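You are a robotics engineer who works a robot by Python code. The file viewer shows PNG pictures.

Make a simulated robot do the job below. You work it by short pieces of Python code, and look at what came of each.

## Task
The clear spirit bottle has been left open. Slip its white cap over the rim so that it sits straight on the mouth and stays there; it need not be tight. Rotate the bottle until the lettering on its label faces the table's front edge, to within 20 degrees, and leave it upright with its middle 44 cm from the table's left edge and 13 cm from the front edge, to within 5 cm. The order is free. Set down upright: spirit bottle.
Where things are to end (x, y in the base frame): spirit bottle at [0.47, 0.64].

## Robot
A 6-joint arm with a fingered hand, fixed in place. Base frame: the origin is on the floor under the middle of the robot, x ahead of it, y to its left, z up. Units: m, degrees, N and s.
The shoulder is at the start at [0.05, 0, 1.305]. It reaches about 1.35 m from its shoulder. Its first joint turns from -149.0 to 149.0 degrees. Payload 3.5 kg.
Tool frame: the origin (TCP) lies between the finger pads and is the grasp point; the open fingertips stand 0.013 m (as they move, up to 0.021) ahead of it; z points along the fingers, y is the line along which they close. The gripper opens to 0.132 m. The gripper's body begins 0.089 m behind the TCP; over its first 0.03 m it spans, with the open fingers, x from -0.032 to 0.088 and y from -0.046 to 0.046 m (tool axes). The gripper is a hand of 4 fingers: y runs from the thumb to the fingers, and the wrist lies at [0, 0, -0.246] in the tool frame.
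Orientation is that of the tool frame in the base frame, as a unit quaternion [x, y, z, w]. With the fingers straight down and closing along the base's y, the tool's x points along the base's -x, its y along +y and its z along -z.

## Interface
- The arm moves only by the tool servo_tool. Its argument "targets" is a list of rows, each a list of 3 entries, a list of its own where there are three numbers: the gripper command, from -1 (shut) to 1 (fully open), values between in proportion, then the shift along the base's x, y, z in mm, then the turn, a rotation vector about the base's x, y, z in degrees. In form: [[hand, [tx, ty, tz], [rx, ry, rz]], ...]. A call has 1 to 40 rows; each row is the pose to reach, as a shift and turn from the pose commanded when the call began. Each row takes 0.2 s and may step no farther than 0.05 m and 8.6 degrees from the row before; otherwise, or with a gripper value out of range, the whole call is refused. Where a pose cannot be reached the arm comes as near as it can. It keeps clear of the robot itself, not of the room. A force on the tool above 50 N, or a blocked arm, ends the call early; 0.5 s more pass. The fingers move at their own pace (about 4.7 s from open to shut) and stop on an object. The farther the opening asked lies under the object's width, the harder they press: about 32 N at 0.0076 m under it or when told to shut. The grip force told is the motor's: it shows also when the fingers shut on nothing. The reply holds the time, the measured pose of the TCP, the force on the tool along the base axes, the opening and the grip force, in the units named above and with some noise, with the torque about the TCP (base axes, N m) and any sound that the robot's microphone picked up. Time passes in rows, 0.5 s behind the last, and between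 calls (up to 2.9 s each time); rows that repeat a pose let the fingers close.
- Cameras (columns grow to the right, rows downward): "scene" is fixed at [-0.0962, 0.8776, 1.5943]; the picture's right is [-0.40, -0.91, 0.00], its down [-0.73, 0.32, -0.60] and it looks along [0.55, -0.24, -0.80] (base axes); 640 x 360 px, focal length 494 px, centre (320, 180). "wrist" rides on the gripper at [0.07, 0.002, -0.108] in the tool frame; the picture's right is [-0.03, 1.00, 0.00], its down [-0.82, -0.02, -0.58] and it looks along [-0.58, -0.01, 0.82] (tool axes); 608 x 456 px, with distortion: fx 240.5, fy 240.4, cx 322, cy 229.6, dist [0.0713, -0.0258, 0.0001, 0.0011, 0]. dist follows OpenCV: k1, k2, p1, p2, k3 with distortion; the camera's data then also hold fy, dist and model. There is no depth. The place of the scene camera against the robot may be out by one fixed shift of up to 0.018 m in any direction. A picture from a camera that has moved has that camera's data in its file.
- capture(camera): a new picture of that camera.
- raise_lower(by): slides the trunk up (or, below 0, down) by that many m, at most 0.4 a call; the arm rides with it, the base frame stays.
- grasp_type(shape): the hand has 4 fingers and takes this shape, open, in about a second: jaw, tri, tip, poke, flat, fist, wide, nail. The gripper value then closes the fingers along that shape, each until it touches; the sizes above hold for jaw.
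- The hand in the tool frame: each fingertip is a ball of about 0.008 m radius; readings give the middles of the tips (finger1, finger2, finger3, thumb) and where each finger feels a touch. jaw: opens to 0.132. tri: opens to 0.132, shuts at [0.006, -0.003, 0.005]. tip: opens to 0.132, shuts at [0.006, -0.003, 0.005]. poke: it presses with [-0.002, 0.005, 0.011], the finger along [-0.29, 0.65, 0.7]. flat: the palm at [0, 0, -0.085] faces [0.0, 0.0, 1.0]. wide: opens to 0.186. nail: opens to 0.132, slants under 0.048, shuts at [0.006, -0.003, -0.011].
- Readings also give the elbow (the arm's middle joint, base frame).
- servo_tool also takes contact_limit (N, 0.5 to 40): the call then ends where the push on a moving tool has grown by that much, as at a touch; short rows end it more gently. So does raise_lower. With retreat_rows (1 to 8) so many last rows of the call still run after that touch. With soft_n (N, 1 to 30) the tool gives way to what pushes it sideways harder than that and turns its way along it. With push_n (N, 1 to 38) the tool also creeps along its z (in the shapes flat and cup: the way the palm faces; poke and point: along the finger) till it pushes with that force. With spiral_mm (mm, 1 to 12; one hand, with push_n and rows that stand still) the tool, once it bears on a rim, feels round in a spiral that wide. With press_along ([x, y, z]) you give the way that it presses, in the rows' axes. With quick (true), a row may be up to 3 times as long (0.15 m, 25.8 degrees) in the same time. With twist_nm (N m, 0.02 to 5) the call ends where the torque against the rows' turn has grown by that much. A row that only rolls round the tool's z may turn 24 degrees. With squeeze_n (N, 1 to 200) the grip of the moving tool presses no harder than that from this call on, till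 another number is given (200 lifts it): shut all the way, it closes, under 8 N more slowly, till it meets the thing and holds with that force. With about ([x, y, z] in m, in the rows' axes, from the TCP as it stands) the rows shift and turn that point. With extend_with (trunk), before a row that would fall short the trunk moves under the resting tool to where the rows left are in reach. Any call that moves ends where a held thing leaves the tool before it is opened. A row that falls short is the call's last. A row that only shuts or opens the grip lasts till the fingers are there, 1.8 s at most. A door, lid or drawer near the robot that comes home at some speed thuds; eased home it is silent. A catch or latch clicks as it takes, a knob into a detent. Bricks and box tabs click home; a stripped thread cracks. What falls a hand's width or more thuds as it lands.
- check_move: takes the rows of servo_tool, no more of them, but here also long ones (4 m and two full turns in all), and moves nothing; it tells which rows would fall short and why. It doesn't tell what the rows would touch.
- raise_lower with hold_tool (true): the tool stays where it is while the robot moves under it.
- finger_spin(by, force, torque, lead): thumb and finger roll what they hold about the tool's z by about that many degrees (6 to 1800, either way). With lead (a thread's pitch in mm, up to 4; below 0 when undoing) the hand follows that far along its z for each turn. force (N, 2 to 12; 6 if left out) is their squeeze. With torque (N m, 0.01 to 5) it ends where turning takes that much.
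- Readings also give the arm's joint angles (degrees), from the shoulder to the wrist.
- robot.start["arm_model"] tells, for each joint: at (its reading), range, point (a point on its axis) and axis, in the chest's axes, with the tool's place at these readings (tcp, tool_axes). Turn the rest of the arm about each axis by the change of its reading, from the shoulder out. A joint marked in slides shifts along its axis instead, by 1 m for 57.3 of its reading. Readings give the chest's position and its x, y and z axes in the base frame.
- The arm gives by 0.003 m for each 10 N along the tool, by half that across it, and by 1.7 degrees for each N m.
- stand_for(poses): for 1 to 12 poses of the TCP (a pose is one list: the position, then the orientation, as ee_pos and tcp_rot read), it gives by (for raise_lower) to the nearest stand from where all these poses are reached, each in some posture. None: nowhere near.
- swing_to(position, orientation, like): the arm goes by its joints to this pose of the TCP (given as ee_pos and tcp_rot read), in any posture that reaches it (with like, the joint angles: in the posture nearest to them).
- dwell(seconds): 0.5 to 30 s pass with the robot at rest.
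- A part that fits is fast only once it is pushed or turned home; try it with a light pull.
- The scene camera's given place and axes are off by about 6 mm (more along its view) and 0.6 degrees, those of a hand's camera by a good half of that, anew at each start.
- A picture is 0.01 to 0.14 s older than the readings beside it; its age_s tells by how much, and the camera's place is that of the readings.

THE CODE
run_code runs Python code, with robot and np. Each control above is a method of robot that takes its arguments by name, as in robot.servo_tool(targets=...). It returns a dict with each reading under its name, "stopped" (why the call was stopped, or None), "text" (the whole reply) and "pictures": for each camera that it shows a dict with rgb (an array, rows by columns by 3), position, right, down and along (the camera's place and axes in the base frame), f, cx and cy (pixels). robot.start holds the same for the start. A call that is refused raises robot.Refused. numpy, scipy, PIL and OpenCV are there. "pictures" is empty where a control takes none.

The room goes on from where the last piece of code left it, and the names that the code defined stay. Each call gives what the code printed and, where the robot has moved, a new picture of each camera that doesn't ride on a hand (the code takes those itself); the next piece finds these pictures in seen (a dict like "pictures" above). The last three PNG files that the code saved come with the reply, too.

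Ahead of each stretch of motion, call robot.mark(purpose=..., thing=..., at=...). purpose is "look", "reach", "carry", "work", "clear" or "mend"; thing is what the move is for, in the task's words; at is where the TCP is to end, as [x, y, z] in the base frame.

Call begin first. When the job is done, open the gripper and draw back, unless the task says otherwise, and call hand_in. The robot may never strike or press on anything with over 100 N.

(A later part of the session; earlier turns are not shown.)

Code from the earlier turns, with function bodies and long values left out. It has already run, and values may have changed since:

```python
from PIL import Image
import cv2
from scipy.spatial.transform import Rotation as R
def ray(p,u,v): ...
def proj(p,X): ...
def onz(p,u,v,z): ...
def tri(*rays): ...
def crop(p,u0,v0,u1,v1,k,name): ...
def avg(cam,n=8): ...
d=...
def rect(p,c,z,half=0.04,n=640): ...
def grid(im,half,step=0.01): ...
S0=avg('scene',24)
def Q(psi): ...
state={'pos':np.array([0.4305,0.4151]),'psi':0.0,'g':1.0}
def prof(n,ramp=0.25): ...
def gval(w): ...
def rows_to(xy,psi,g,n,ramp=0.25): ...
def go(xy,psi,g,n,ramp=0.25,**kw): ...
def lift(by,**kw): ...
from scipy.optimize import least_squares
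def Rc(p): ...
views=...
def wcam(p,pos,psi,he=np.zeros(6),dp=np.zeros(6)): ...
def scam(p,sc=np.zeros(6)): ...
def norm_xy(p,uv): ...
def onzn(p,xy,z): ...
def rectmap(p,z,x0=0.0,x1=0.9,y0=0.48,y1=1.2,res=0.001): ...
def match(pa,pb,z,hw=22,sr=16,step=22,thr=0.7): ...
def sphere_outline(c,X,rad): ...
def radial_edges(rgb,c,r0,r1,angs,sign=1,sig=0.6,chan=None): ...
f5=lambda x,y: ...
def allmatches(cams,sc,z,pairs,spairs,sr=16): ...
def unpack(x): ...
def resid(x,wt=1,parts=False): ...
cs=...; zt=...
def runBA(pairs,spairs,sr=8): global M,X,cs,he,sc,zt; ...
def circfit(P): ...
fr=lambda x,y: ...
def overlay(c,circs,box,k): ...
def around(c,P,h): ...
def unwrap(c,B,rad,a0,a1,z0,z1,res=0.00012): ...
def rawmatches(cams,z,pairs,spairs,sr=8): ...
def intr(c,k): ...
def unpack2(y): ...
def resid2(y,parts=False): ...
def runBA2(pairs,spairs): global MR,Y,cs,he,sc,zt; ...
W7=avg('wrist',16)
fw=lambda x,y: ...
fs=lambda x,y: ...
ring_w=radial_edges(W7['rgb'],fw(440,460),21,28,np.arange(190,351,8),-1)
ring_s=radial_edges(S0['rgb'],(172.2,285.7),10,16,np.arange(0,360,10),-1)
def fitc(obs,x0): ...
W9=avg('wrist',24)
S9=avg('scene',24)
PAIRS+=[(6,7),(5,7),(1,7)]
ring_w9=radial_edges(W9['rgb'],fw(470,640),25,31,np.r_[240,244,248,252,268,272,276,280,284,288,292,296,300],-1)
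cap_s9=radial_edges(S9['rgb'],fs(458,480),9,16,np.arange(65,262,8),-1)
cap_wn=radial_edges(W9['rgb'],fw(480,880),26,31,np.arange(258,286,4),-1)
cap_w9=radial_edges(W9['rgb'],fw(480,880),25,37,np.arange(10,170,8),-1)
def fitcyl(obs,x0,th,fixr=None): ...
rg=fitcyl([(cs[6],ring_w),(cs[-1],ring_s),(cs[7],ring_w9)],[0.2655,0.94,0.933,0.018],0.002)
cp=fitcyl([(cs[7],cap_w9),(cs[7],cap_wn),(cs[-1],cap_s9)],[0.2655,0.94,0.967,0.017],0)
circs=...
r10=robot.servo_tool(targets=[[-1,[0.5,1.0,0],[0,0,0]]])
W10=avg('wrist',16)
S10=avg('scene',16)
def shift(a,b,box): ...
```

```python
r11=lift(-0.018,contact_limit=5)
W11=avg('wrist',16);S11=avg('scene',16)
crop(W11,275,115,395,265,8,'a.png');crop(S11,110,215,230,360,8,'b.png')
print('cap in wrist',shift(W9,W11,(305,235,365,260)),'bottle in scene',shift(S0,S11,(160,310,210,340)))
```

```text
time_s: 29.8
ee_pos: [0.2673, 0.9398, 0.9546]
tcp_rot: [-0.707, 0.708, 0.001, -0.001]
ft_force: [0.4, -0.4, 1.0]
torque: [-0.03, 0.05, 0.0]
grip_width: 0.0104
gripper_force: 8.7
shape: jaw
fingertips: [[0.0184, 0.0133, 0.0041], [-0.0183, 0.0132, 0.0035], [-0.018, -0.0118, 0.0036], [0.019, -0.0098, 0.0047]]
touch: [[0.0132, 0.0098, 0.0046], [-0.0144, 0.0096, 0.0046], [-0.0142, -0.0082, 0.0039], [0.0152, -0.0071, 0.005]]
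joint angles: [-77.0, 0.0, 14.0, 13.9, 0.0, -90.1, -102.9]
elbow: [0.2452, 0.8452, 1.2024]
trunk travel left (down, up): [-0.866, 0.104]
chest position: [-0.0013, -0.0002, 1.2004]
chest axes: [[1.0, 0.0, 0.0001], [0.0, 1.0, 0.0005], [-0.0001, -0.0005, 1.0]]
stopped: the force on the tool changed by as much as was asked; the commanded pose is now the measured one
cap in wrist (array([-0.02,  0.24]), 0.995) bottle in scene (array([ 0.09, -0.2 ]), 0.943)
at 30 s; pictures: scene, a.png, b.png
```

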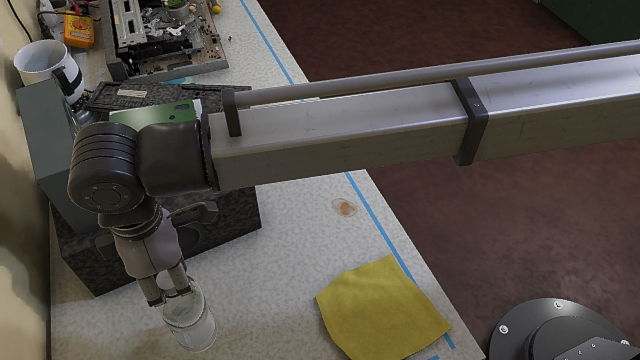

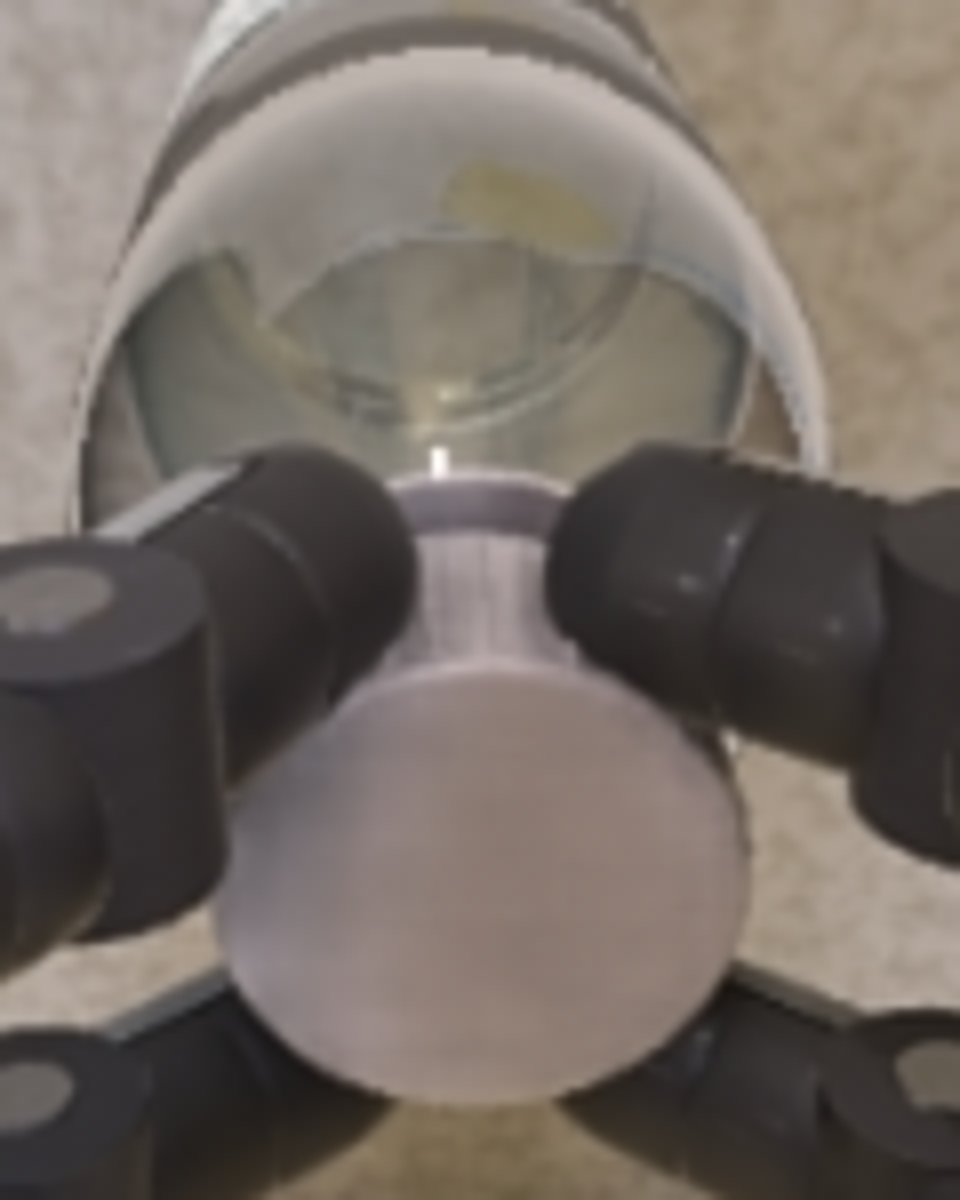

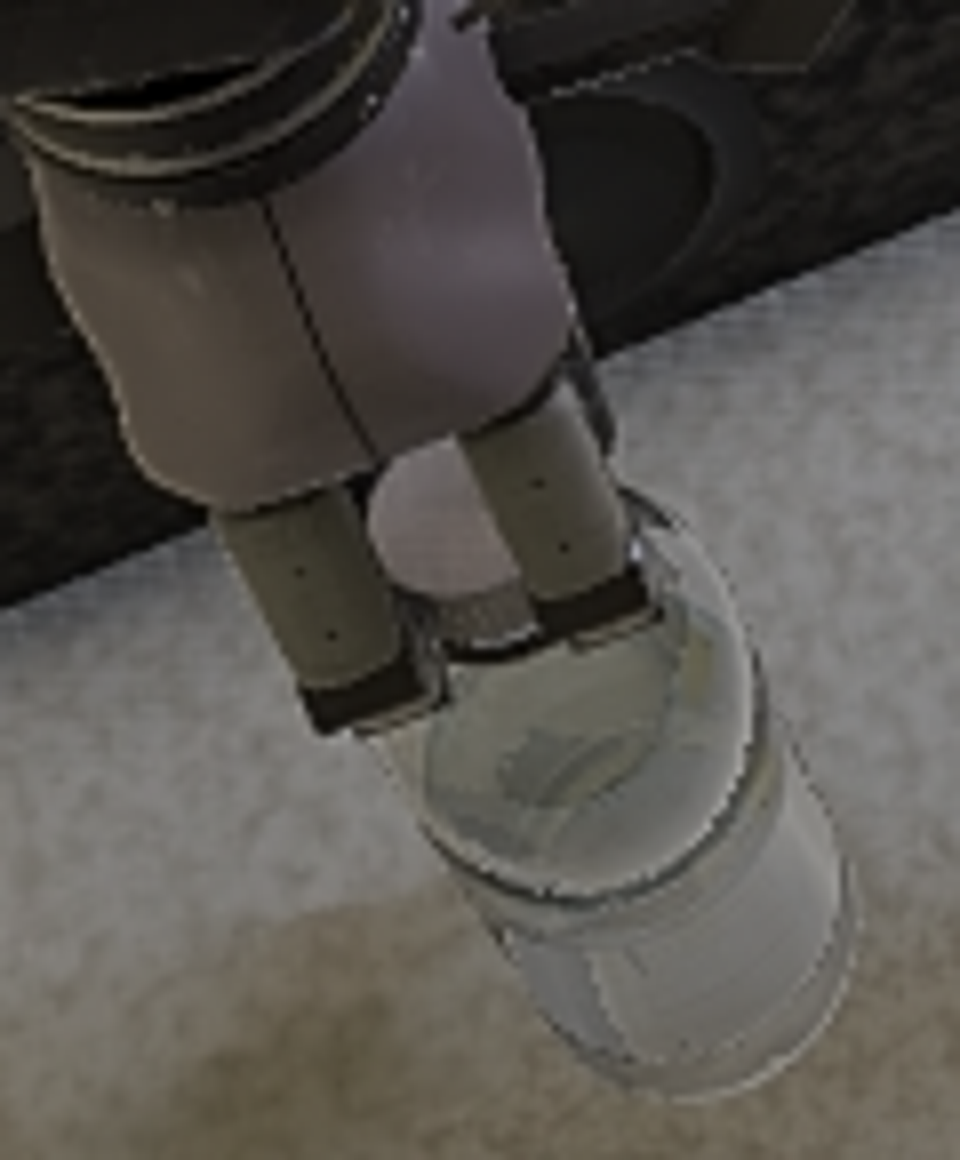

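```python
for nm,box in dict(base=(188,330,222,354),mid=(160,312,205,332),topright=(192,285,210,312)).items():
    print(nm,shift(S0,S10,box),shift(S0,S11,box))
ims=[cv2.resize(q['rgb'][262:360,145:225],None,fx=8,fy=8,interpolation=cv2.INTER_CUBIC) for q in (S10,S11)]
d=np.clip(128+3*(ims[1].astype(int)-ims[0]),0,255).astype(np.uint8)
Image.fromarray(np.hstack(ims+[d])).save('a.png')
Image.fromarray(np.hstack([cv2.resize(q['rgb'][70:200,270:390],None,fx=5,fy=5,interpolation=cv2.INTER_CUBIC) for q in (W7,W10,W11)])).save('b.png')
```

```text
Traceback (most recent call last):
  File "code24", line 3, in <module>
    print(nm,shift(S0,S10,box),shift(S0,S11,box))
                               ~~~~~^^^^^^^^^^^^
  File "code22", line 9, in shift
    cc,w=cv2.findTransformECC(A[v0:v1,u0:u1],Bq,w,cv2.MOTION_TRANSLATION,(3,200,1e-7),None,1)
         ~~~~~~~~~~~~~~~~~~~~^^^^^^^^^^^^^^^^^^^^^^^^^^^^^^^^^^^^^^^^^^^^^^^^^^^^^^^^^^^^^^^^
cv2.error: OpenCV(4.12.0) /io/opencv/modules/video/src/ecc.cpp:574: error: (-7:Iterations do not converge) NaN encountered. in function 'findTransformECC'
at 30 s; pictures: none, as the robot has not moved
```

```python
ims=[cv2.resize(q['rgb'][262:360,145:225],None,fx=8,fy=8,interpolation=cv2.INTER_CUBIC) for q in (S10,S11)]
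d=np.clip(128+3*(ims[1].astype(int)-ims[0]),0,255).astype(np.uint8)
Image.fromarray(np.hstack(ims+[d])).save('a.png')
Image.fromarray(np.hstack([cv2.resize(q['rgb'][70:200,270:390],None,fx=5,fy=5,interpolation=cv2.INTER_CUBIC) for q in (W7,W10,W11)])).save('b.png')
```

```text
at 30 s; pictures: a.png, b.png
```

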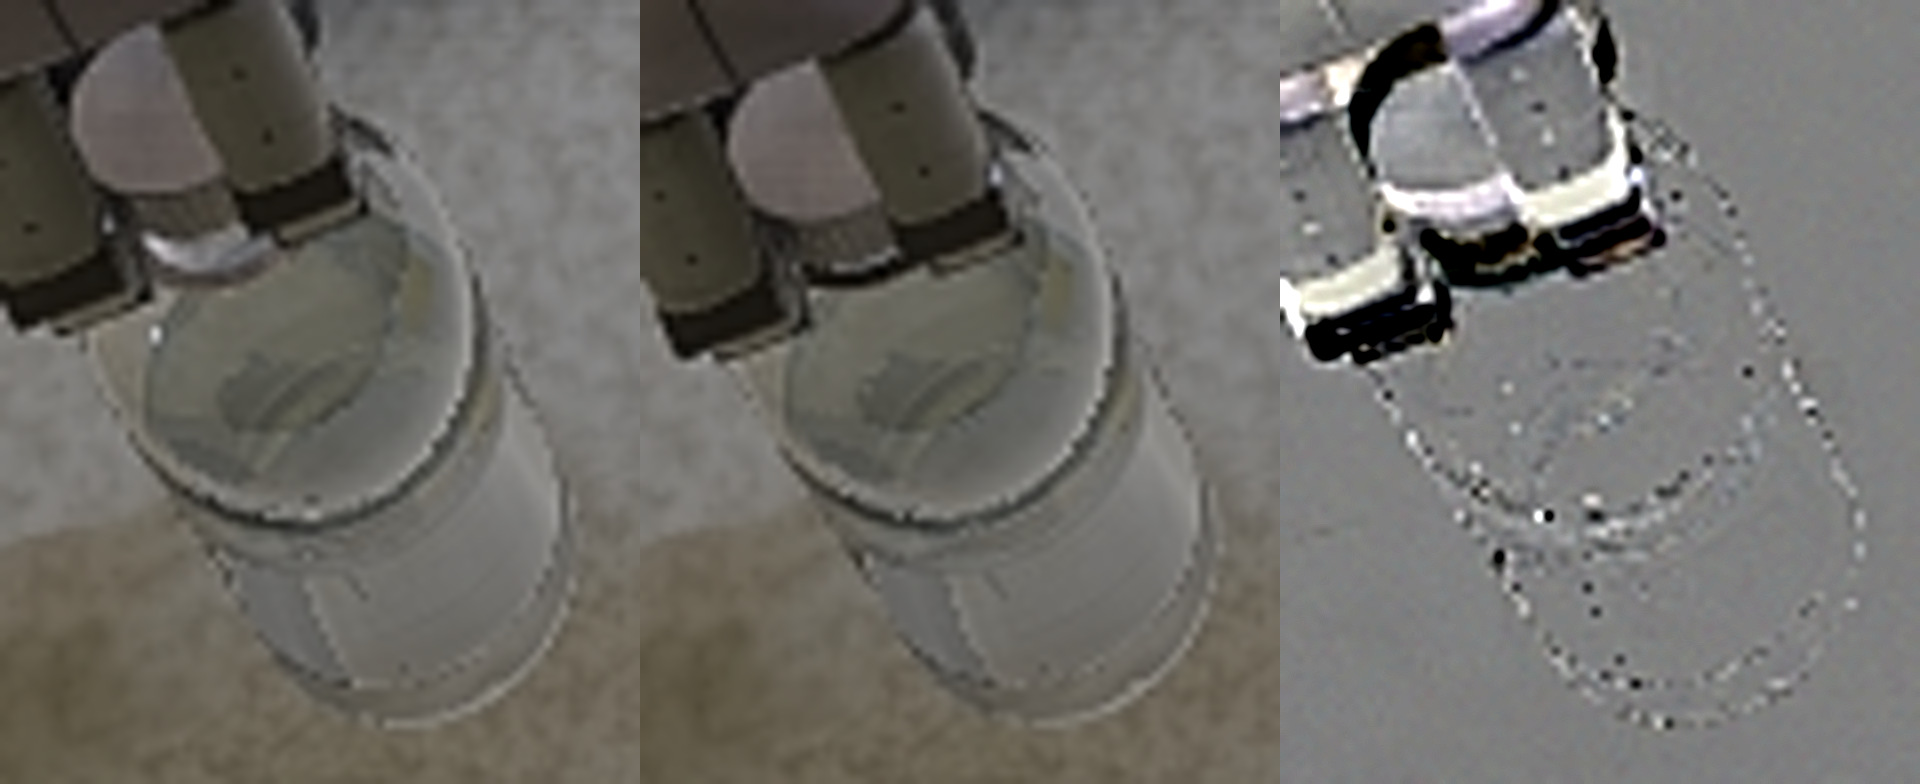

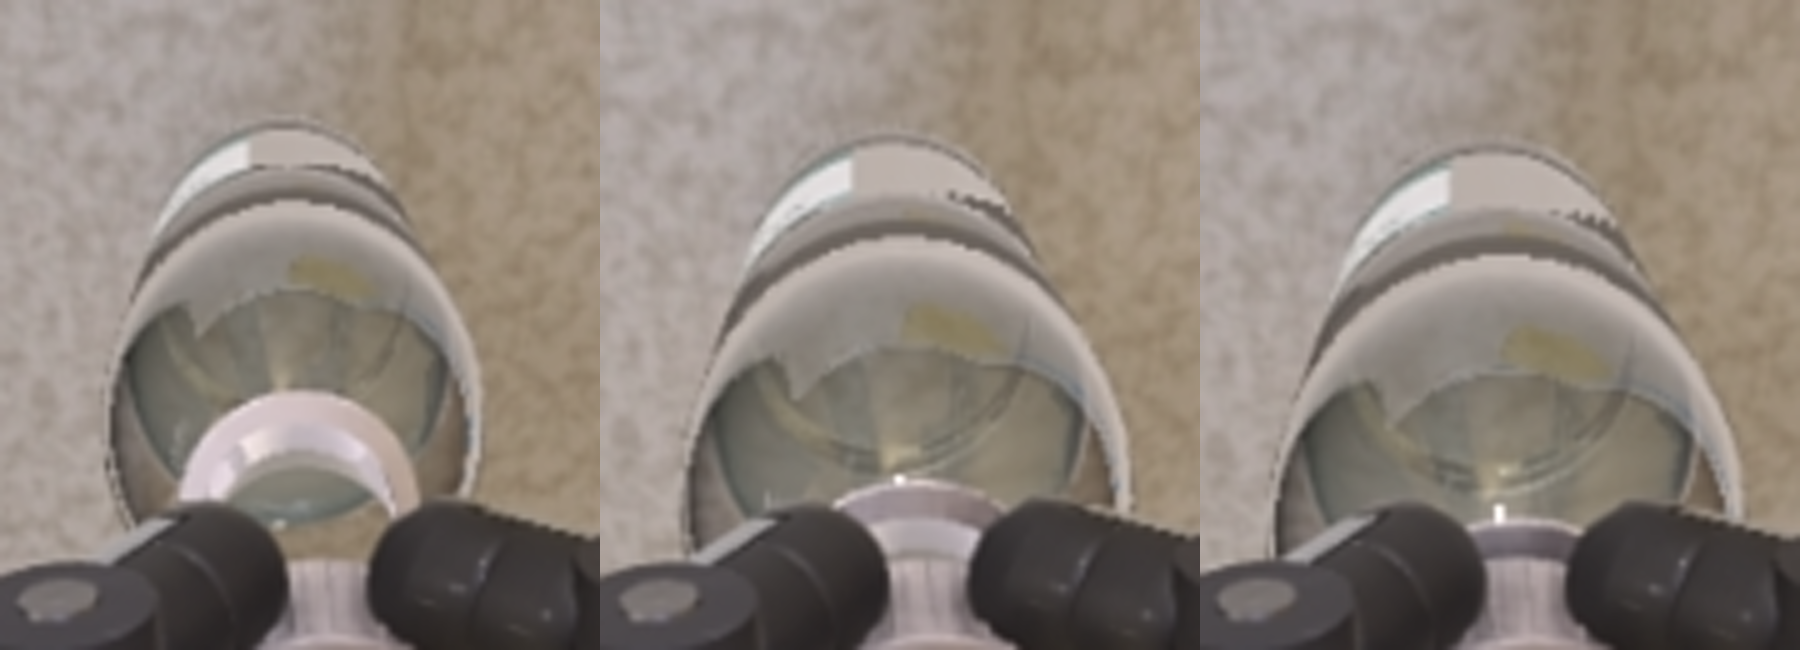

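```python
r12=lift(-0.007,contact_limit=11)
W12=avg('wrist',16);S12=avg('scene',16)
crop(W12,275,115,395,265,8,'a.png');crop(S12,110,215,230,360,8,'b.png')
```

```text
time_s: 30.9
ee_pos: [0.2672, 0.9413, 0.9529]
tcp_rot: [-0.707, 0.708, 0.0, -0.001]
ft_force: [-0.1, 0.5, 6.6]
torque: [-0.03, 0.03, -0.01]
grip_width: 0.0112
gripper_force: 11.9
shape: jaw
fingertips: [[0.0175, 0.0122, 0.0043], [-0.0183, 0.0132, 0.0035], [-0.018, -0.0118, 0.0036], [0.0208, -0.0085, 0.0037]]
touch: [[0.0142, 0.0092, 0.0039], [-0.0135, 0.0101, 0.0043], [-0.014, -0.0073, 0.004], [0.0147, -0.0078, 0.0043]]
joint angles: [-77.0, 0.0, 14.0, 13.9, 0.0, -90.2, -102.9]
elbow: [0.2447, 0.8441, 1.1998]
trunk travel left (down, up): [-0.864, 0.106]
chest position: [-0.0006, -0.0007, 1.1993]
chest axes: [[1.0, 0.0, 0.0003], [0.0, 1.0, 0.0008], [-0.0003, -0.0008, 1.0]]
stopped: the force on the tool changed by as much as was asked; the commanded pose is now the measured one
at 31 s; pictures: scene, a.png, b.png
```

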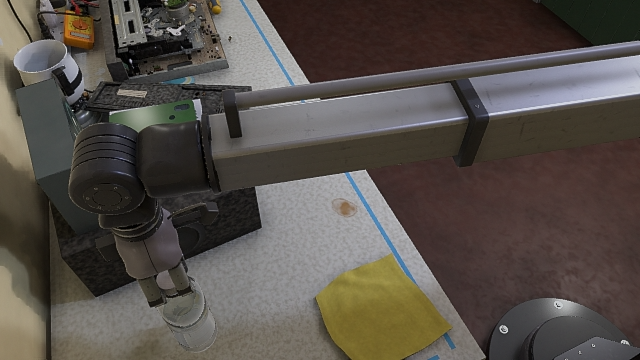

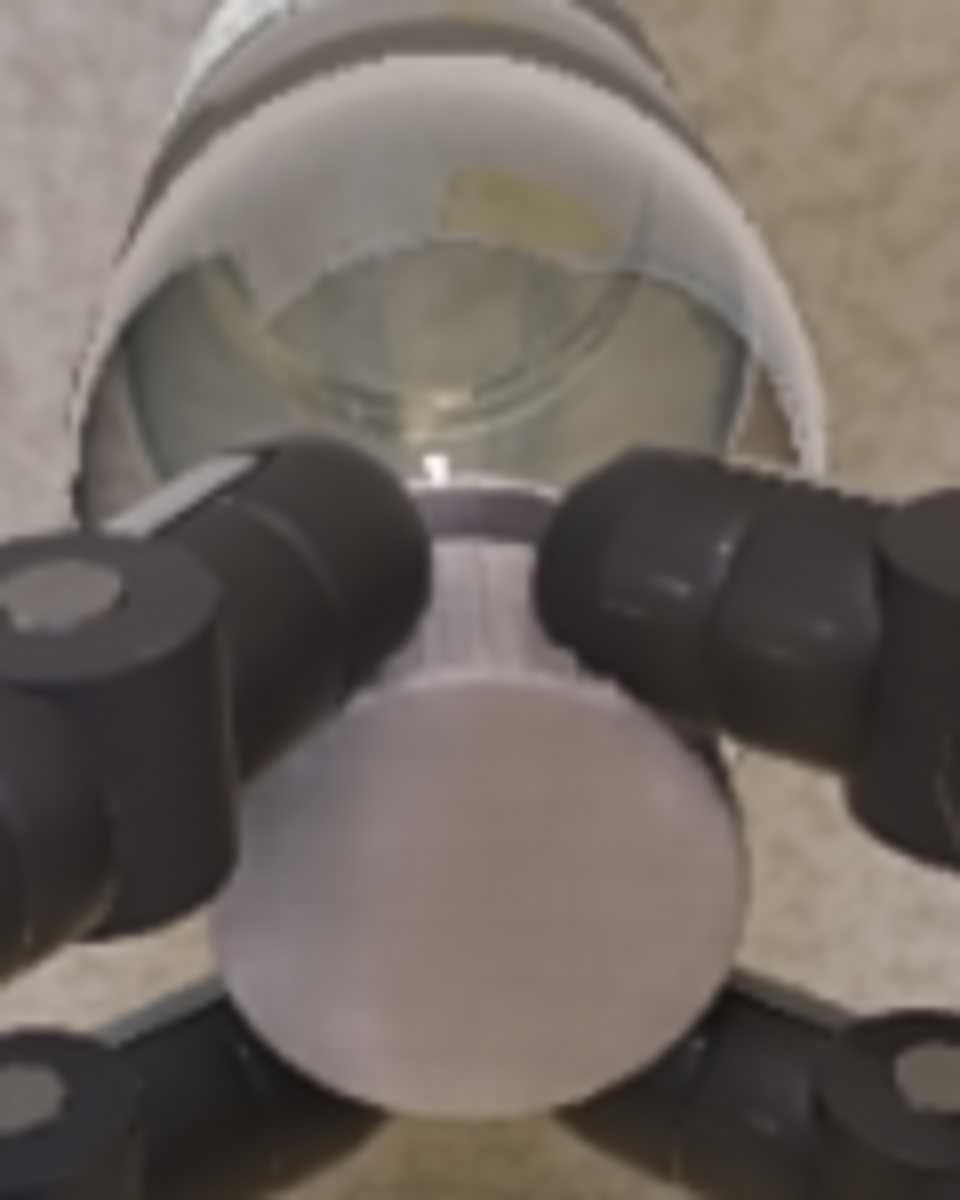

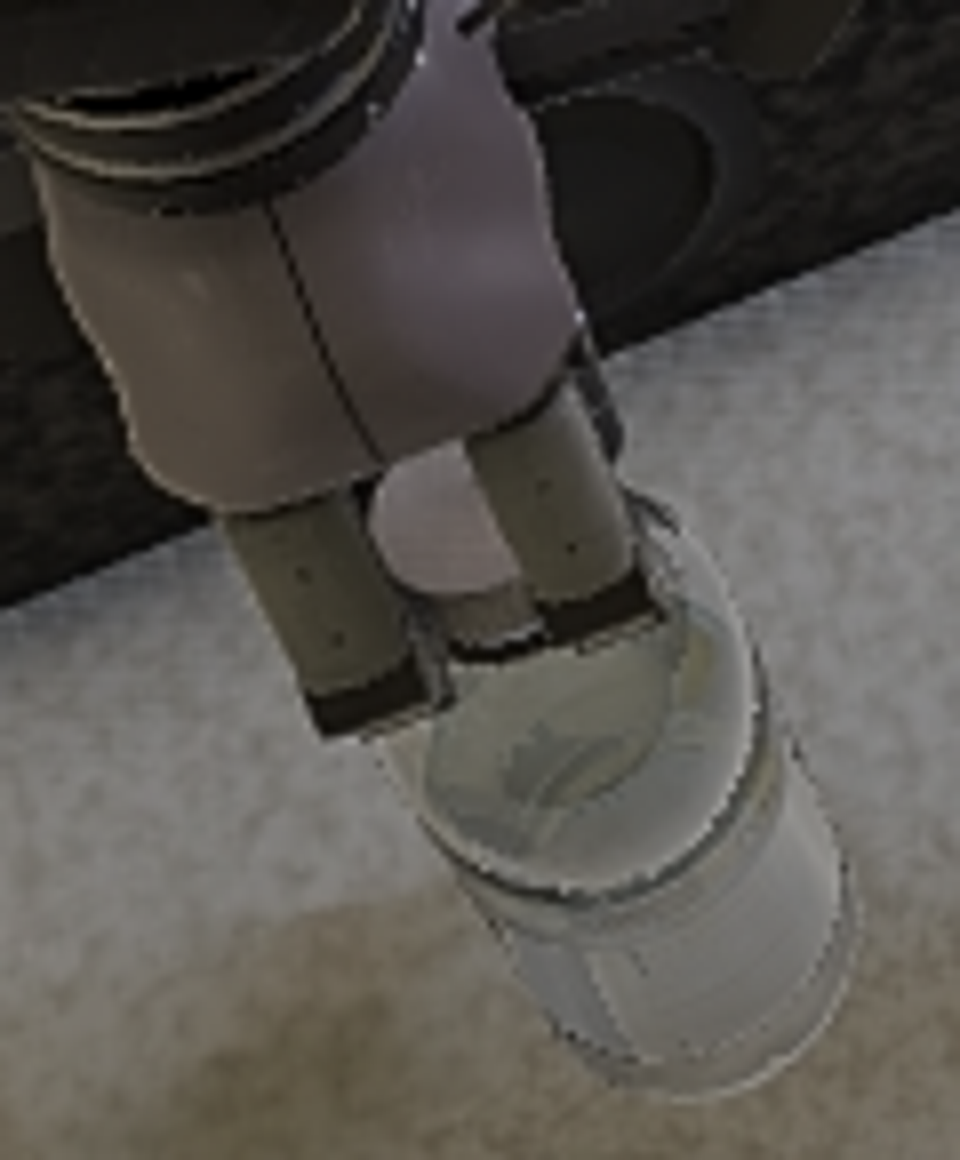

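```python
B=np.array([0.2655,0.9404])
def sideview(c,B,z0=0.71,z1=0.97,hw=0.06,res=0.00022):
    d=B-c['position'][:2];d/=np.linalg.norm(d);e=np.array([d[1],-d[0]])
    A,Z=np.meshgrid(np.arange(-hw,hw,res),np.arange(z1,z0,-res))
    P=np.c_[B+A.ravel()[:,None]*e,Z.ravel()]
    uv=proj(c,P).reshape(*A.shape,2).astype(np.float32)
    im=cv2.remap(c['rgb'],uv[...,0],uv[...,1],cv2.INTER_CUBIC)
    for z in np.arange(np.ceil(z0*100)/100,z1,0.01):
        y=int((z1-z)/res);cv2.putText(im,'%.2f'%z,(0,y+4),0,0.45,(255,0,0),1)
        for a in (-0.033,0,0.033): cv2.circle(im,(int((a+hw)/res),y),1,(255,0,0),-1)
    return im
Image.fromarray(np.hstack([sideview(cs[i],B) for i in (1,4)])).save('a.png')
```

```text
at 31 s; pictures: a.png
```

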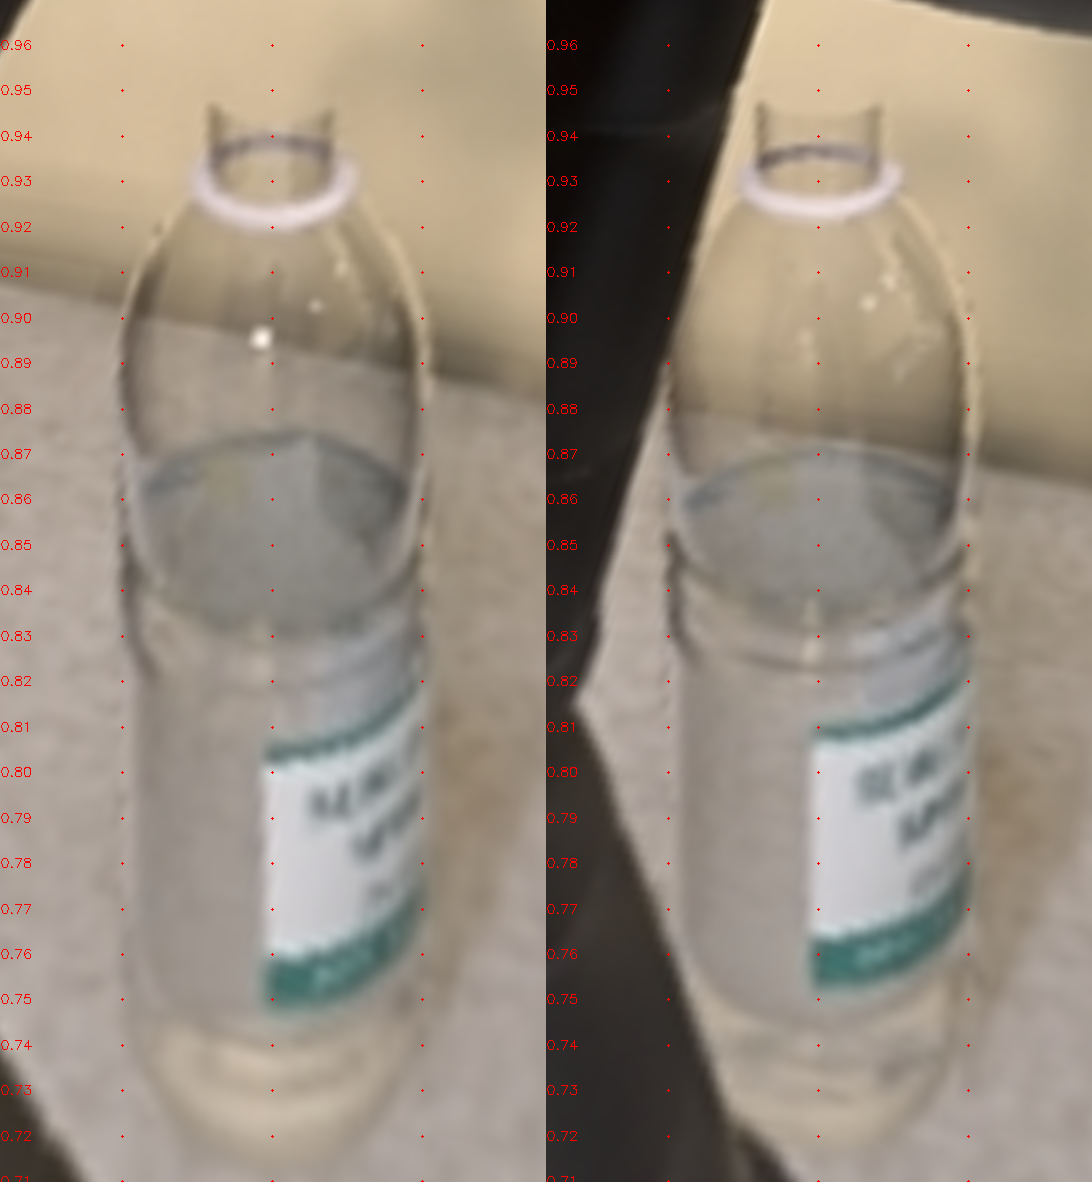

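```python
robot.mark(purpose='work',thing='white cap',at=[0.267,0.941,0.953])
rows=[[-1,[0,0,0],[0,0,float(-90*k)]] for k in prof(13,0.15)]+[[-1,[0,0,0],[0,0,-90.]]]*2
r13=robot.servo_tool(targets=rows,about=[-0.001,0.0003,0.0],twist_nm=0.25);print(r13['text'])
W13=avg('wrist',16);S13=avg('scene',16)
crop(W13,275,115,395,265,8,'a.png');crop(S13,110,215,230,360,8,'b.png');crop(W13,0,0,608,456,2,'c.png')
```

```text
time_s: 33.9
ee_pos: [0.2658, 0.9397, 0.952]
tcp_rot: [0.0, 1.0, 0.002, -0.001]
ft_force: [-0.6, 0.3, 1.7]
mean force: [-1.06, 0.18, 2.35]
torque: [0.04, 0.09, 0.05]
grip_width: 0.0109
gripper_force: 12.5
shape: jaw
fingertips: [[0.0175, 0.0122, 0.0043], [-0.0183, 0.0132, 0.0035], [-0.018, -0.0118, 0.0036], [0.0208, -0.0085, 0.0037]]
touch: [[0.014, 0.0088, 0.0036], [-0.0138, 0.0099, 0.0035], [-0.0138, -0.0086, 0.0044], [0.0145, -0.007, 0.0037]]
joint angles: [-77.0, 0.0, 13.9, 13.8, 0.2, -89.8, -12.9]
elbow: [0.2443, 0.8423, 1.2008]
joints allow a turn about the tool's z of: [180.0, -160.0]
trunk travel left (down, up): [-0.864, 0.106]
chest position: [0.0, -0.0004, 1.1988]
chest axes: [[1.0, 0.0, 0.0001], [0.0, 1.0, 0.0002], [-0.0001, -0.0002, 1.0]]
at 34 s; pictures: scene, a.png, b.png, c.png
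```

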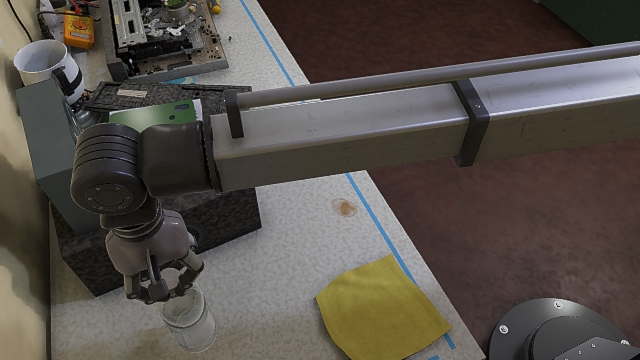

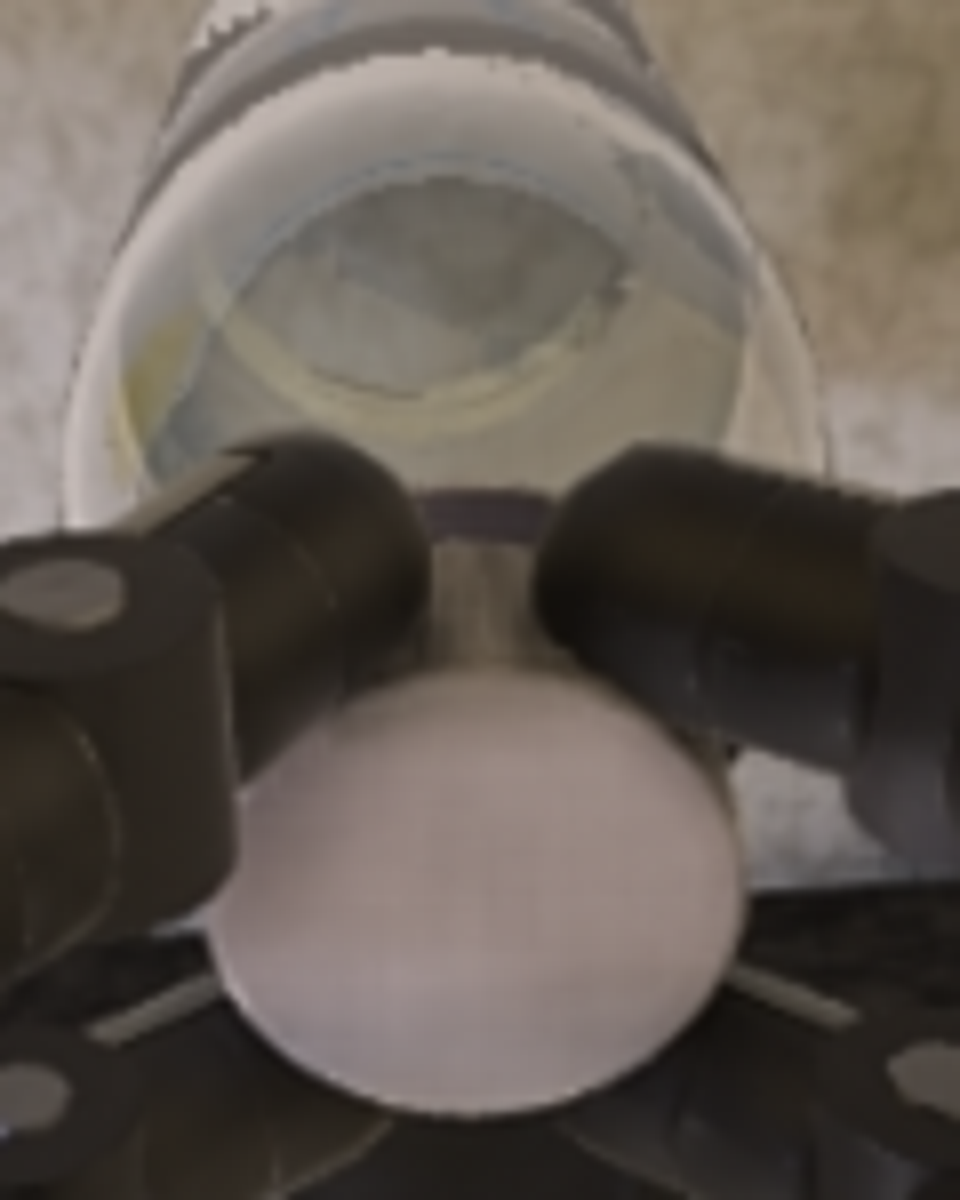

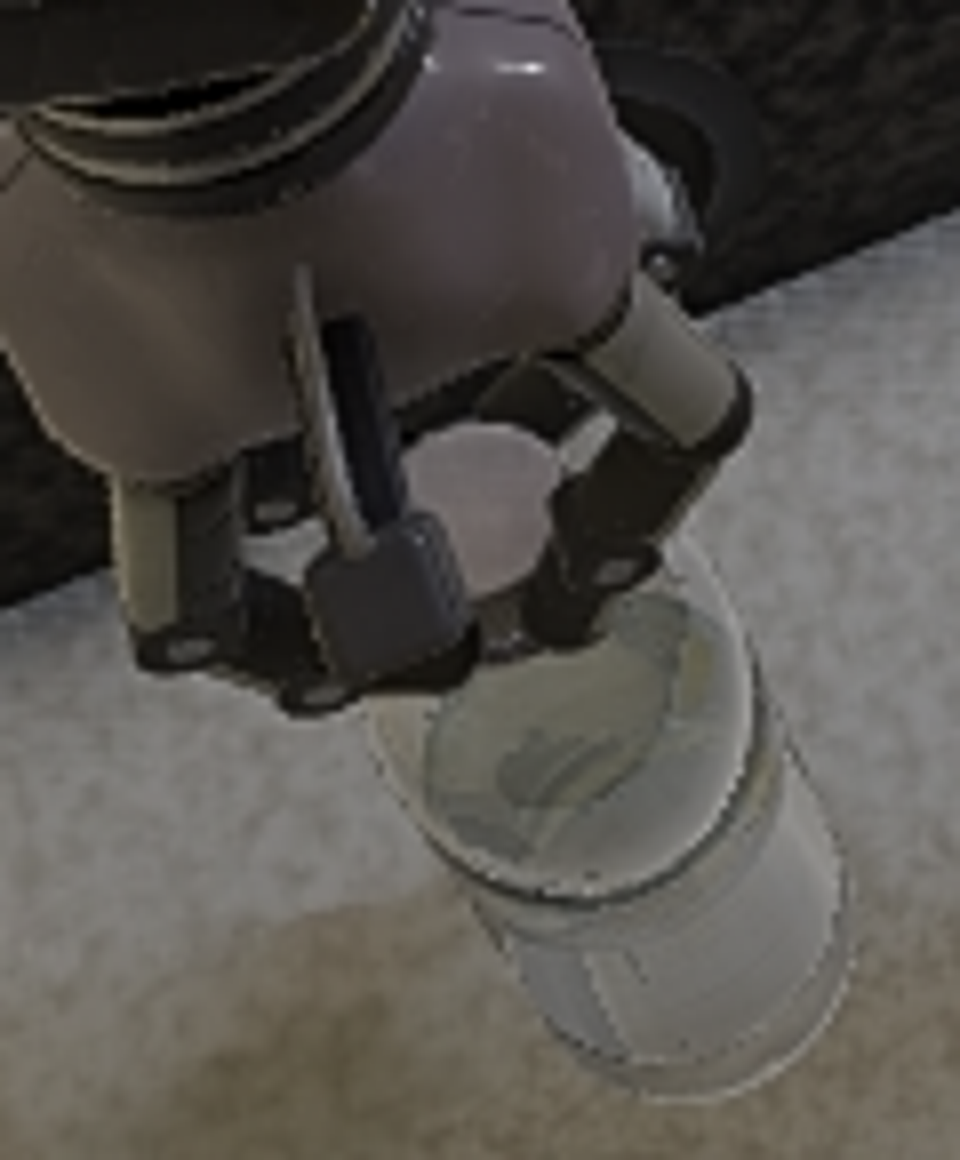

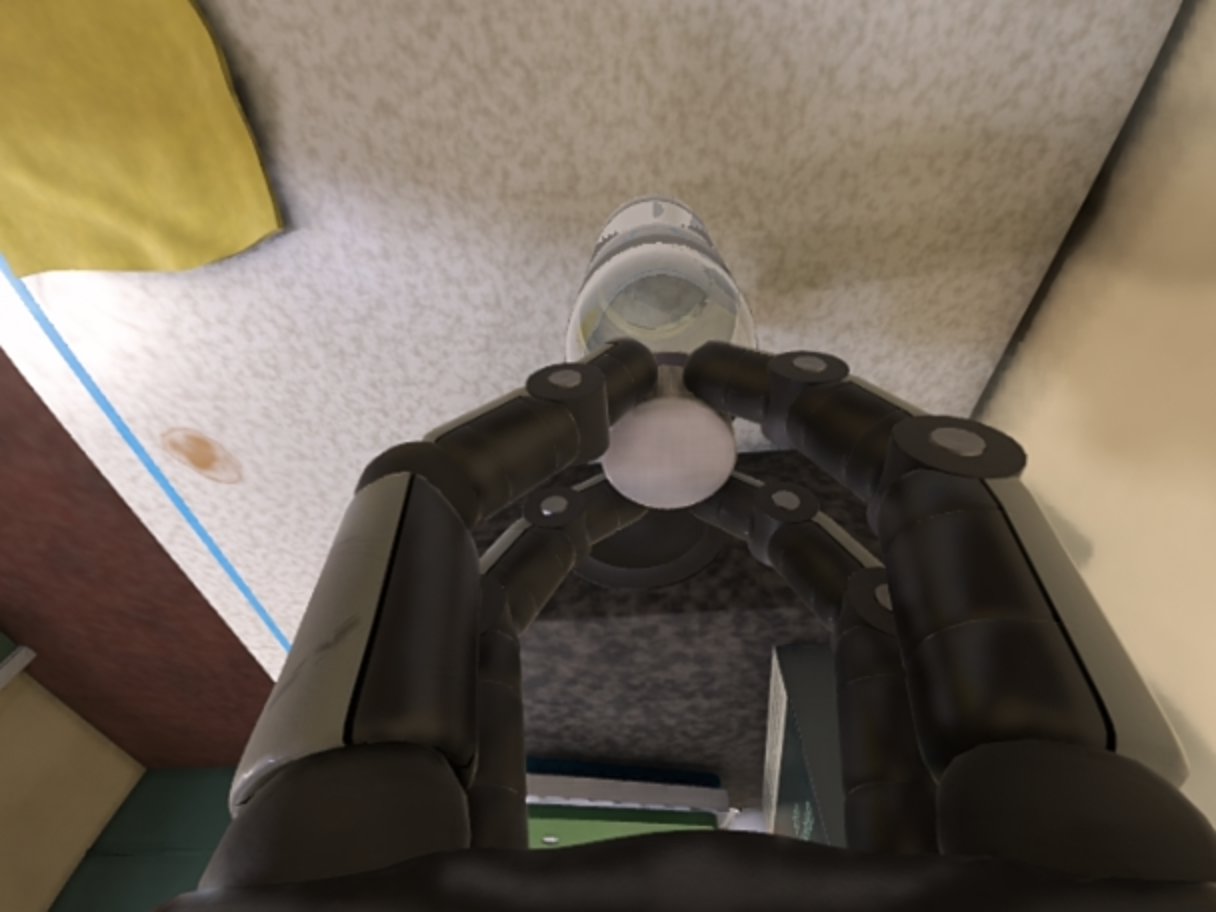

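```python
cS=cs[-1]
print('box corners',[onz(cS,*q,0.87) for q in [(77,233),(114,220)]],'speaker top',tri(ray(cS,254,182),(onz(cS,261,227.5,zt),np.array([0,0,1.]))))
rows=[[-1,[0,0,0],[0,0,float(-170*k)]] for k in prof(23,0.1)]+[[-1,[0,0,0],[0,0,-170.]]]*2
print(robot.check_move(targets=rows)['text'])
r14=robot.servo_tool(targets=rows,about=[0.0003,0.0005,0.0],twist_nm=0.2,push_n=6);print(r14['text'])
W14=avg('wrist',16);S14=avg('scene',16)
crop(W14,275,85,395,265,7,'a.png');crop(S14,110,215,230,360,8,'b.png')
```

```text
box corners [array([0.461 , 1.0693, 0.87  ]), array([0.462 , 1.0078, 0.87  ])] speaker top (array([0.4266, 0.7656, 0.8898]), [0.0010258388745528575, 0.0010258388745528343])
every row is in reach
fingertips at the last pose, as now bent (base frame): [[0.286, 0.931, 0.948], [0.251, 0.924, 0.948], [0.246, 0.949, 0.948], [0.284, 0.952, 0.948]]
time_s: 35.0
ee_pos: [0.2652, 0.9404, 0.9522]
tcp_rot: [0.115, 0.993, 0.003, -0.003]
ft_force: [1.0, 0.6, 7.0]
torque: [0.0, 0.02, 0.05]
grip_width: 0.0109
gripper_force: 12.2
shape: jaw
fingertips: [[0.0175, 0.0122, 0.0043], [-0.0183, 0.0132, 0.0035], [-0.0178, -0.0111, 0.0045], [0.0208, -0.0085, 0.0037]]
touch: [[0.0146, 0.0089, 0.0041], [-0.0134, 0.0097, 0.0047], [-0.0138, -0.0072, 0.004], [0.0155, -0.0075, 0.0037]]
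joint angles: [-77.0, 0.0, 13.9, 13.8, 0.3, -89.7, 0.2]
elbow: [0.2463, 0.8426, 1.1973]
out of reach, approached as far as the arm can: row 3 (row 3: the arm can't take that pose from this posture; short by 0.0 m and 2.0 degrees)
joints allow a turn about the tool's z of: [170.0, -170.0]
trunk travel left (down, up): [-0.864, 0.106]
chest position: [-0.0001, -0.0007, 1.1982]
chest axes: [[1.0, 0.0, 0.0001], [0.0, 1.0, 0.0005], [-0.0001, -0.0005, 1.0]]
at 35 s; pictures: scene, a.png, b.png
```

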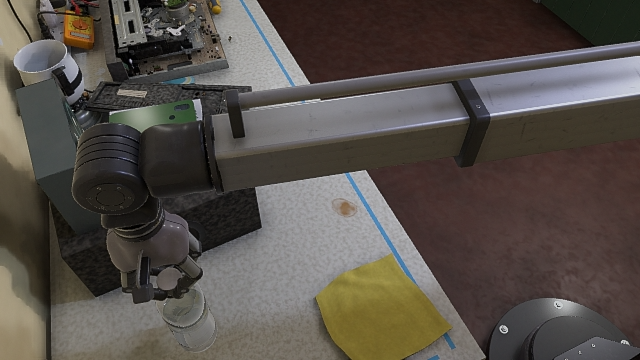

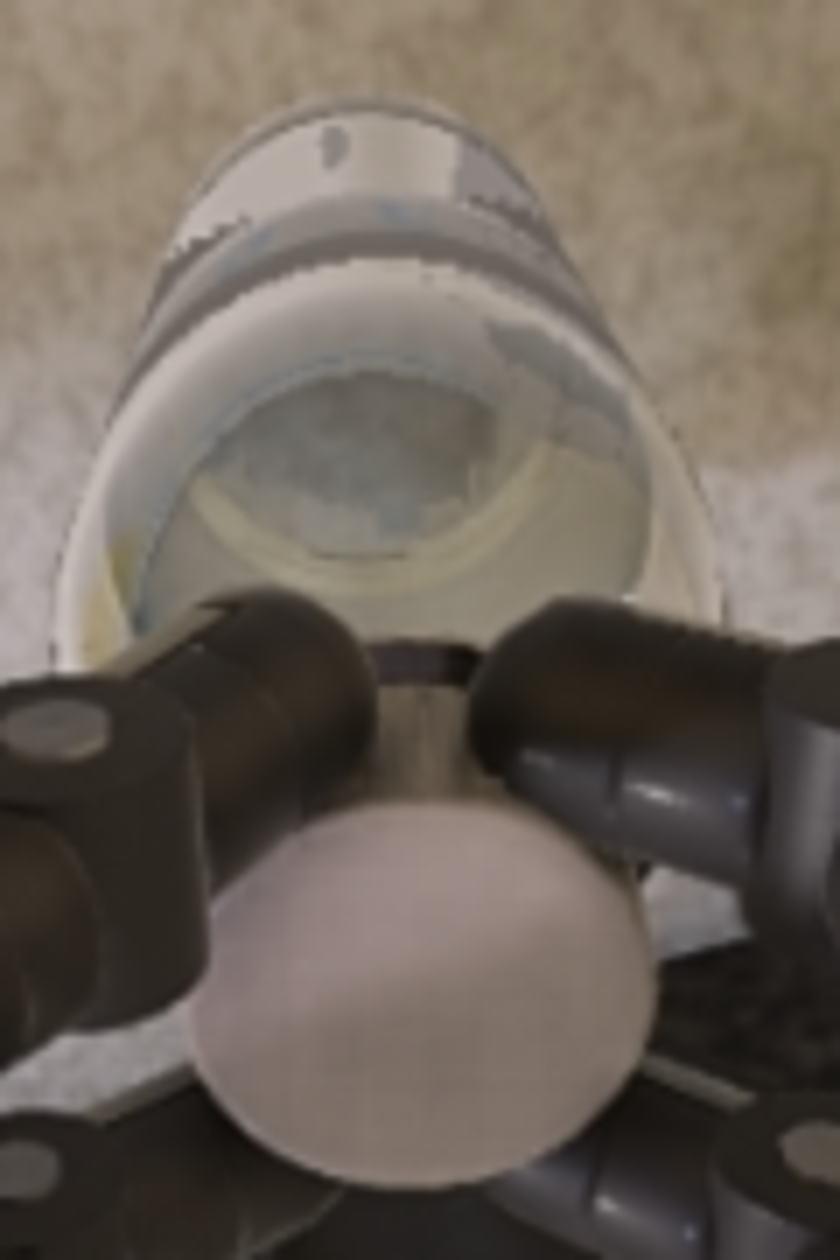

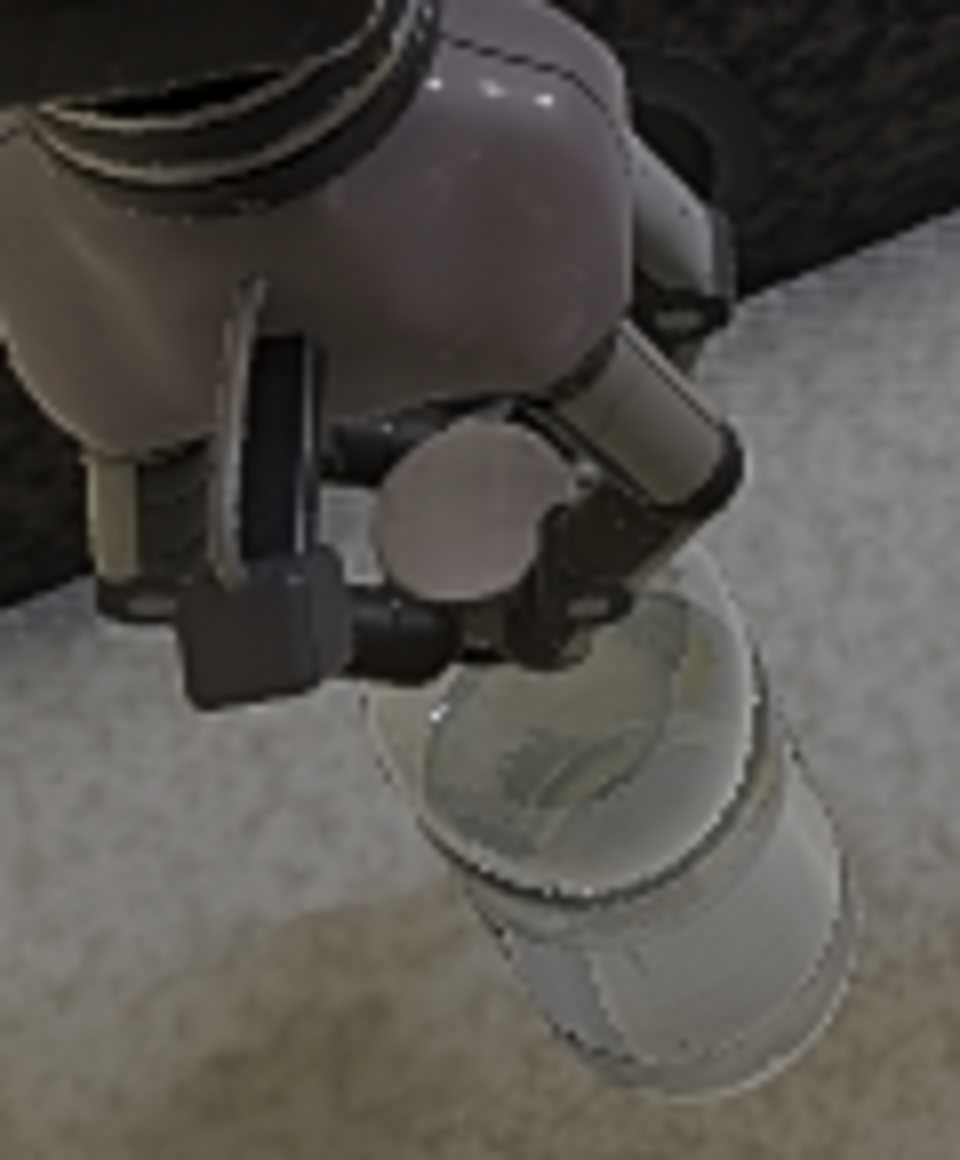

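```python
rows=[]
ks=list(prof(20,0.1))+[1,1]
for k in ks:
    lv=R.from_rotvec(np.array([-0.0066,-0.0053,0])*0.7*min(1,k*3))
    rv=(R.from_euler('z',-150*k,degrees=True)*lv).as_rotvec(degrees=True)
    rows.append([-1,[0,0,float(-0.8*k)],[float(a) for a in rv]])
t=robot.check_move(targets=rows)['text'];print(t)
assert t.startswith('every')
r15=robot.servo_tool(targets=rows,about=[0.0003,0.0003,0.0],twist_nm=0.2);print(r15['text'])
W15=avg('wrist',16);S15=avg('scene',16)
crop(W15,275,85,395,265,7,'a.png');crop(S15,110,215,230,360,8,'b.png')
```

```text
every row is in reach
fingertips at the last pose, as now bent (base frame): [[0.287, 0.934, 0.946], [0.253, 0.923, 0.946], [0.246, 0.946, 0.946], [0.283, 0.955, 0.946]]
time_s: 39.9
ee_pos: [0.2673, 0.9405, 0.9518]
tcp_rot: [0.989, 0.147, 0.0, -0.002]
ft_force: [0.7, 0.8, 0.3]
mean force: [-0.1, 0.32, 0.37]
torque: [0.0, -0.03, 0.06]
grip_width: 0.0107
gripper_force: 12.4
shape: jaw
fingertips: [[0.0175, 0.0122, 0.0043], [-0.0183, 0.0132, 0.0035], [-0.018, -0.0112, 0.0034], [0.0208, -0.0085, 0.0037]]
touch: [[0.0147, 0.0091, 0.0034], [-0.0139, 0.0096, 0.0036], [-0.0143, -0.0077, 0.0034], [0.0149, -0.0071, 0.0042]]
joint angles: [-77.0, 0.0, 13.9, 13.9, 0.1, -89.9, 150.1]
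elbow: [0.2441, 0.8429, 1.1999]
joints allow a turn about the tool's z of: [0.0, 0.0]
trunk travel left (down, up): [-0.864, 0.106]
chest position: [0.0007, -0.0009, 1.1994]
chest axes: [[1.0, 0.0, 0.0], [0.0, 1.0, 0.0], [0.0, 0.0, 1.0]]
at 40 s; pictures: scene, a.png, b.png
```

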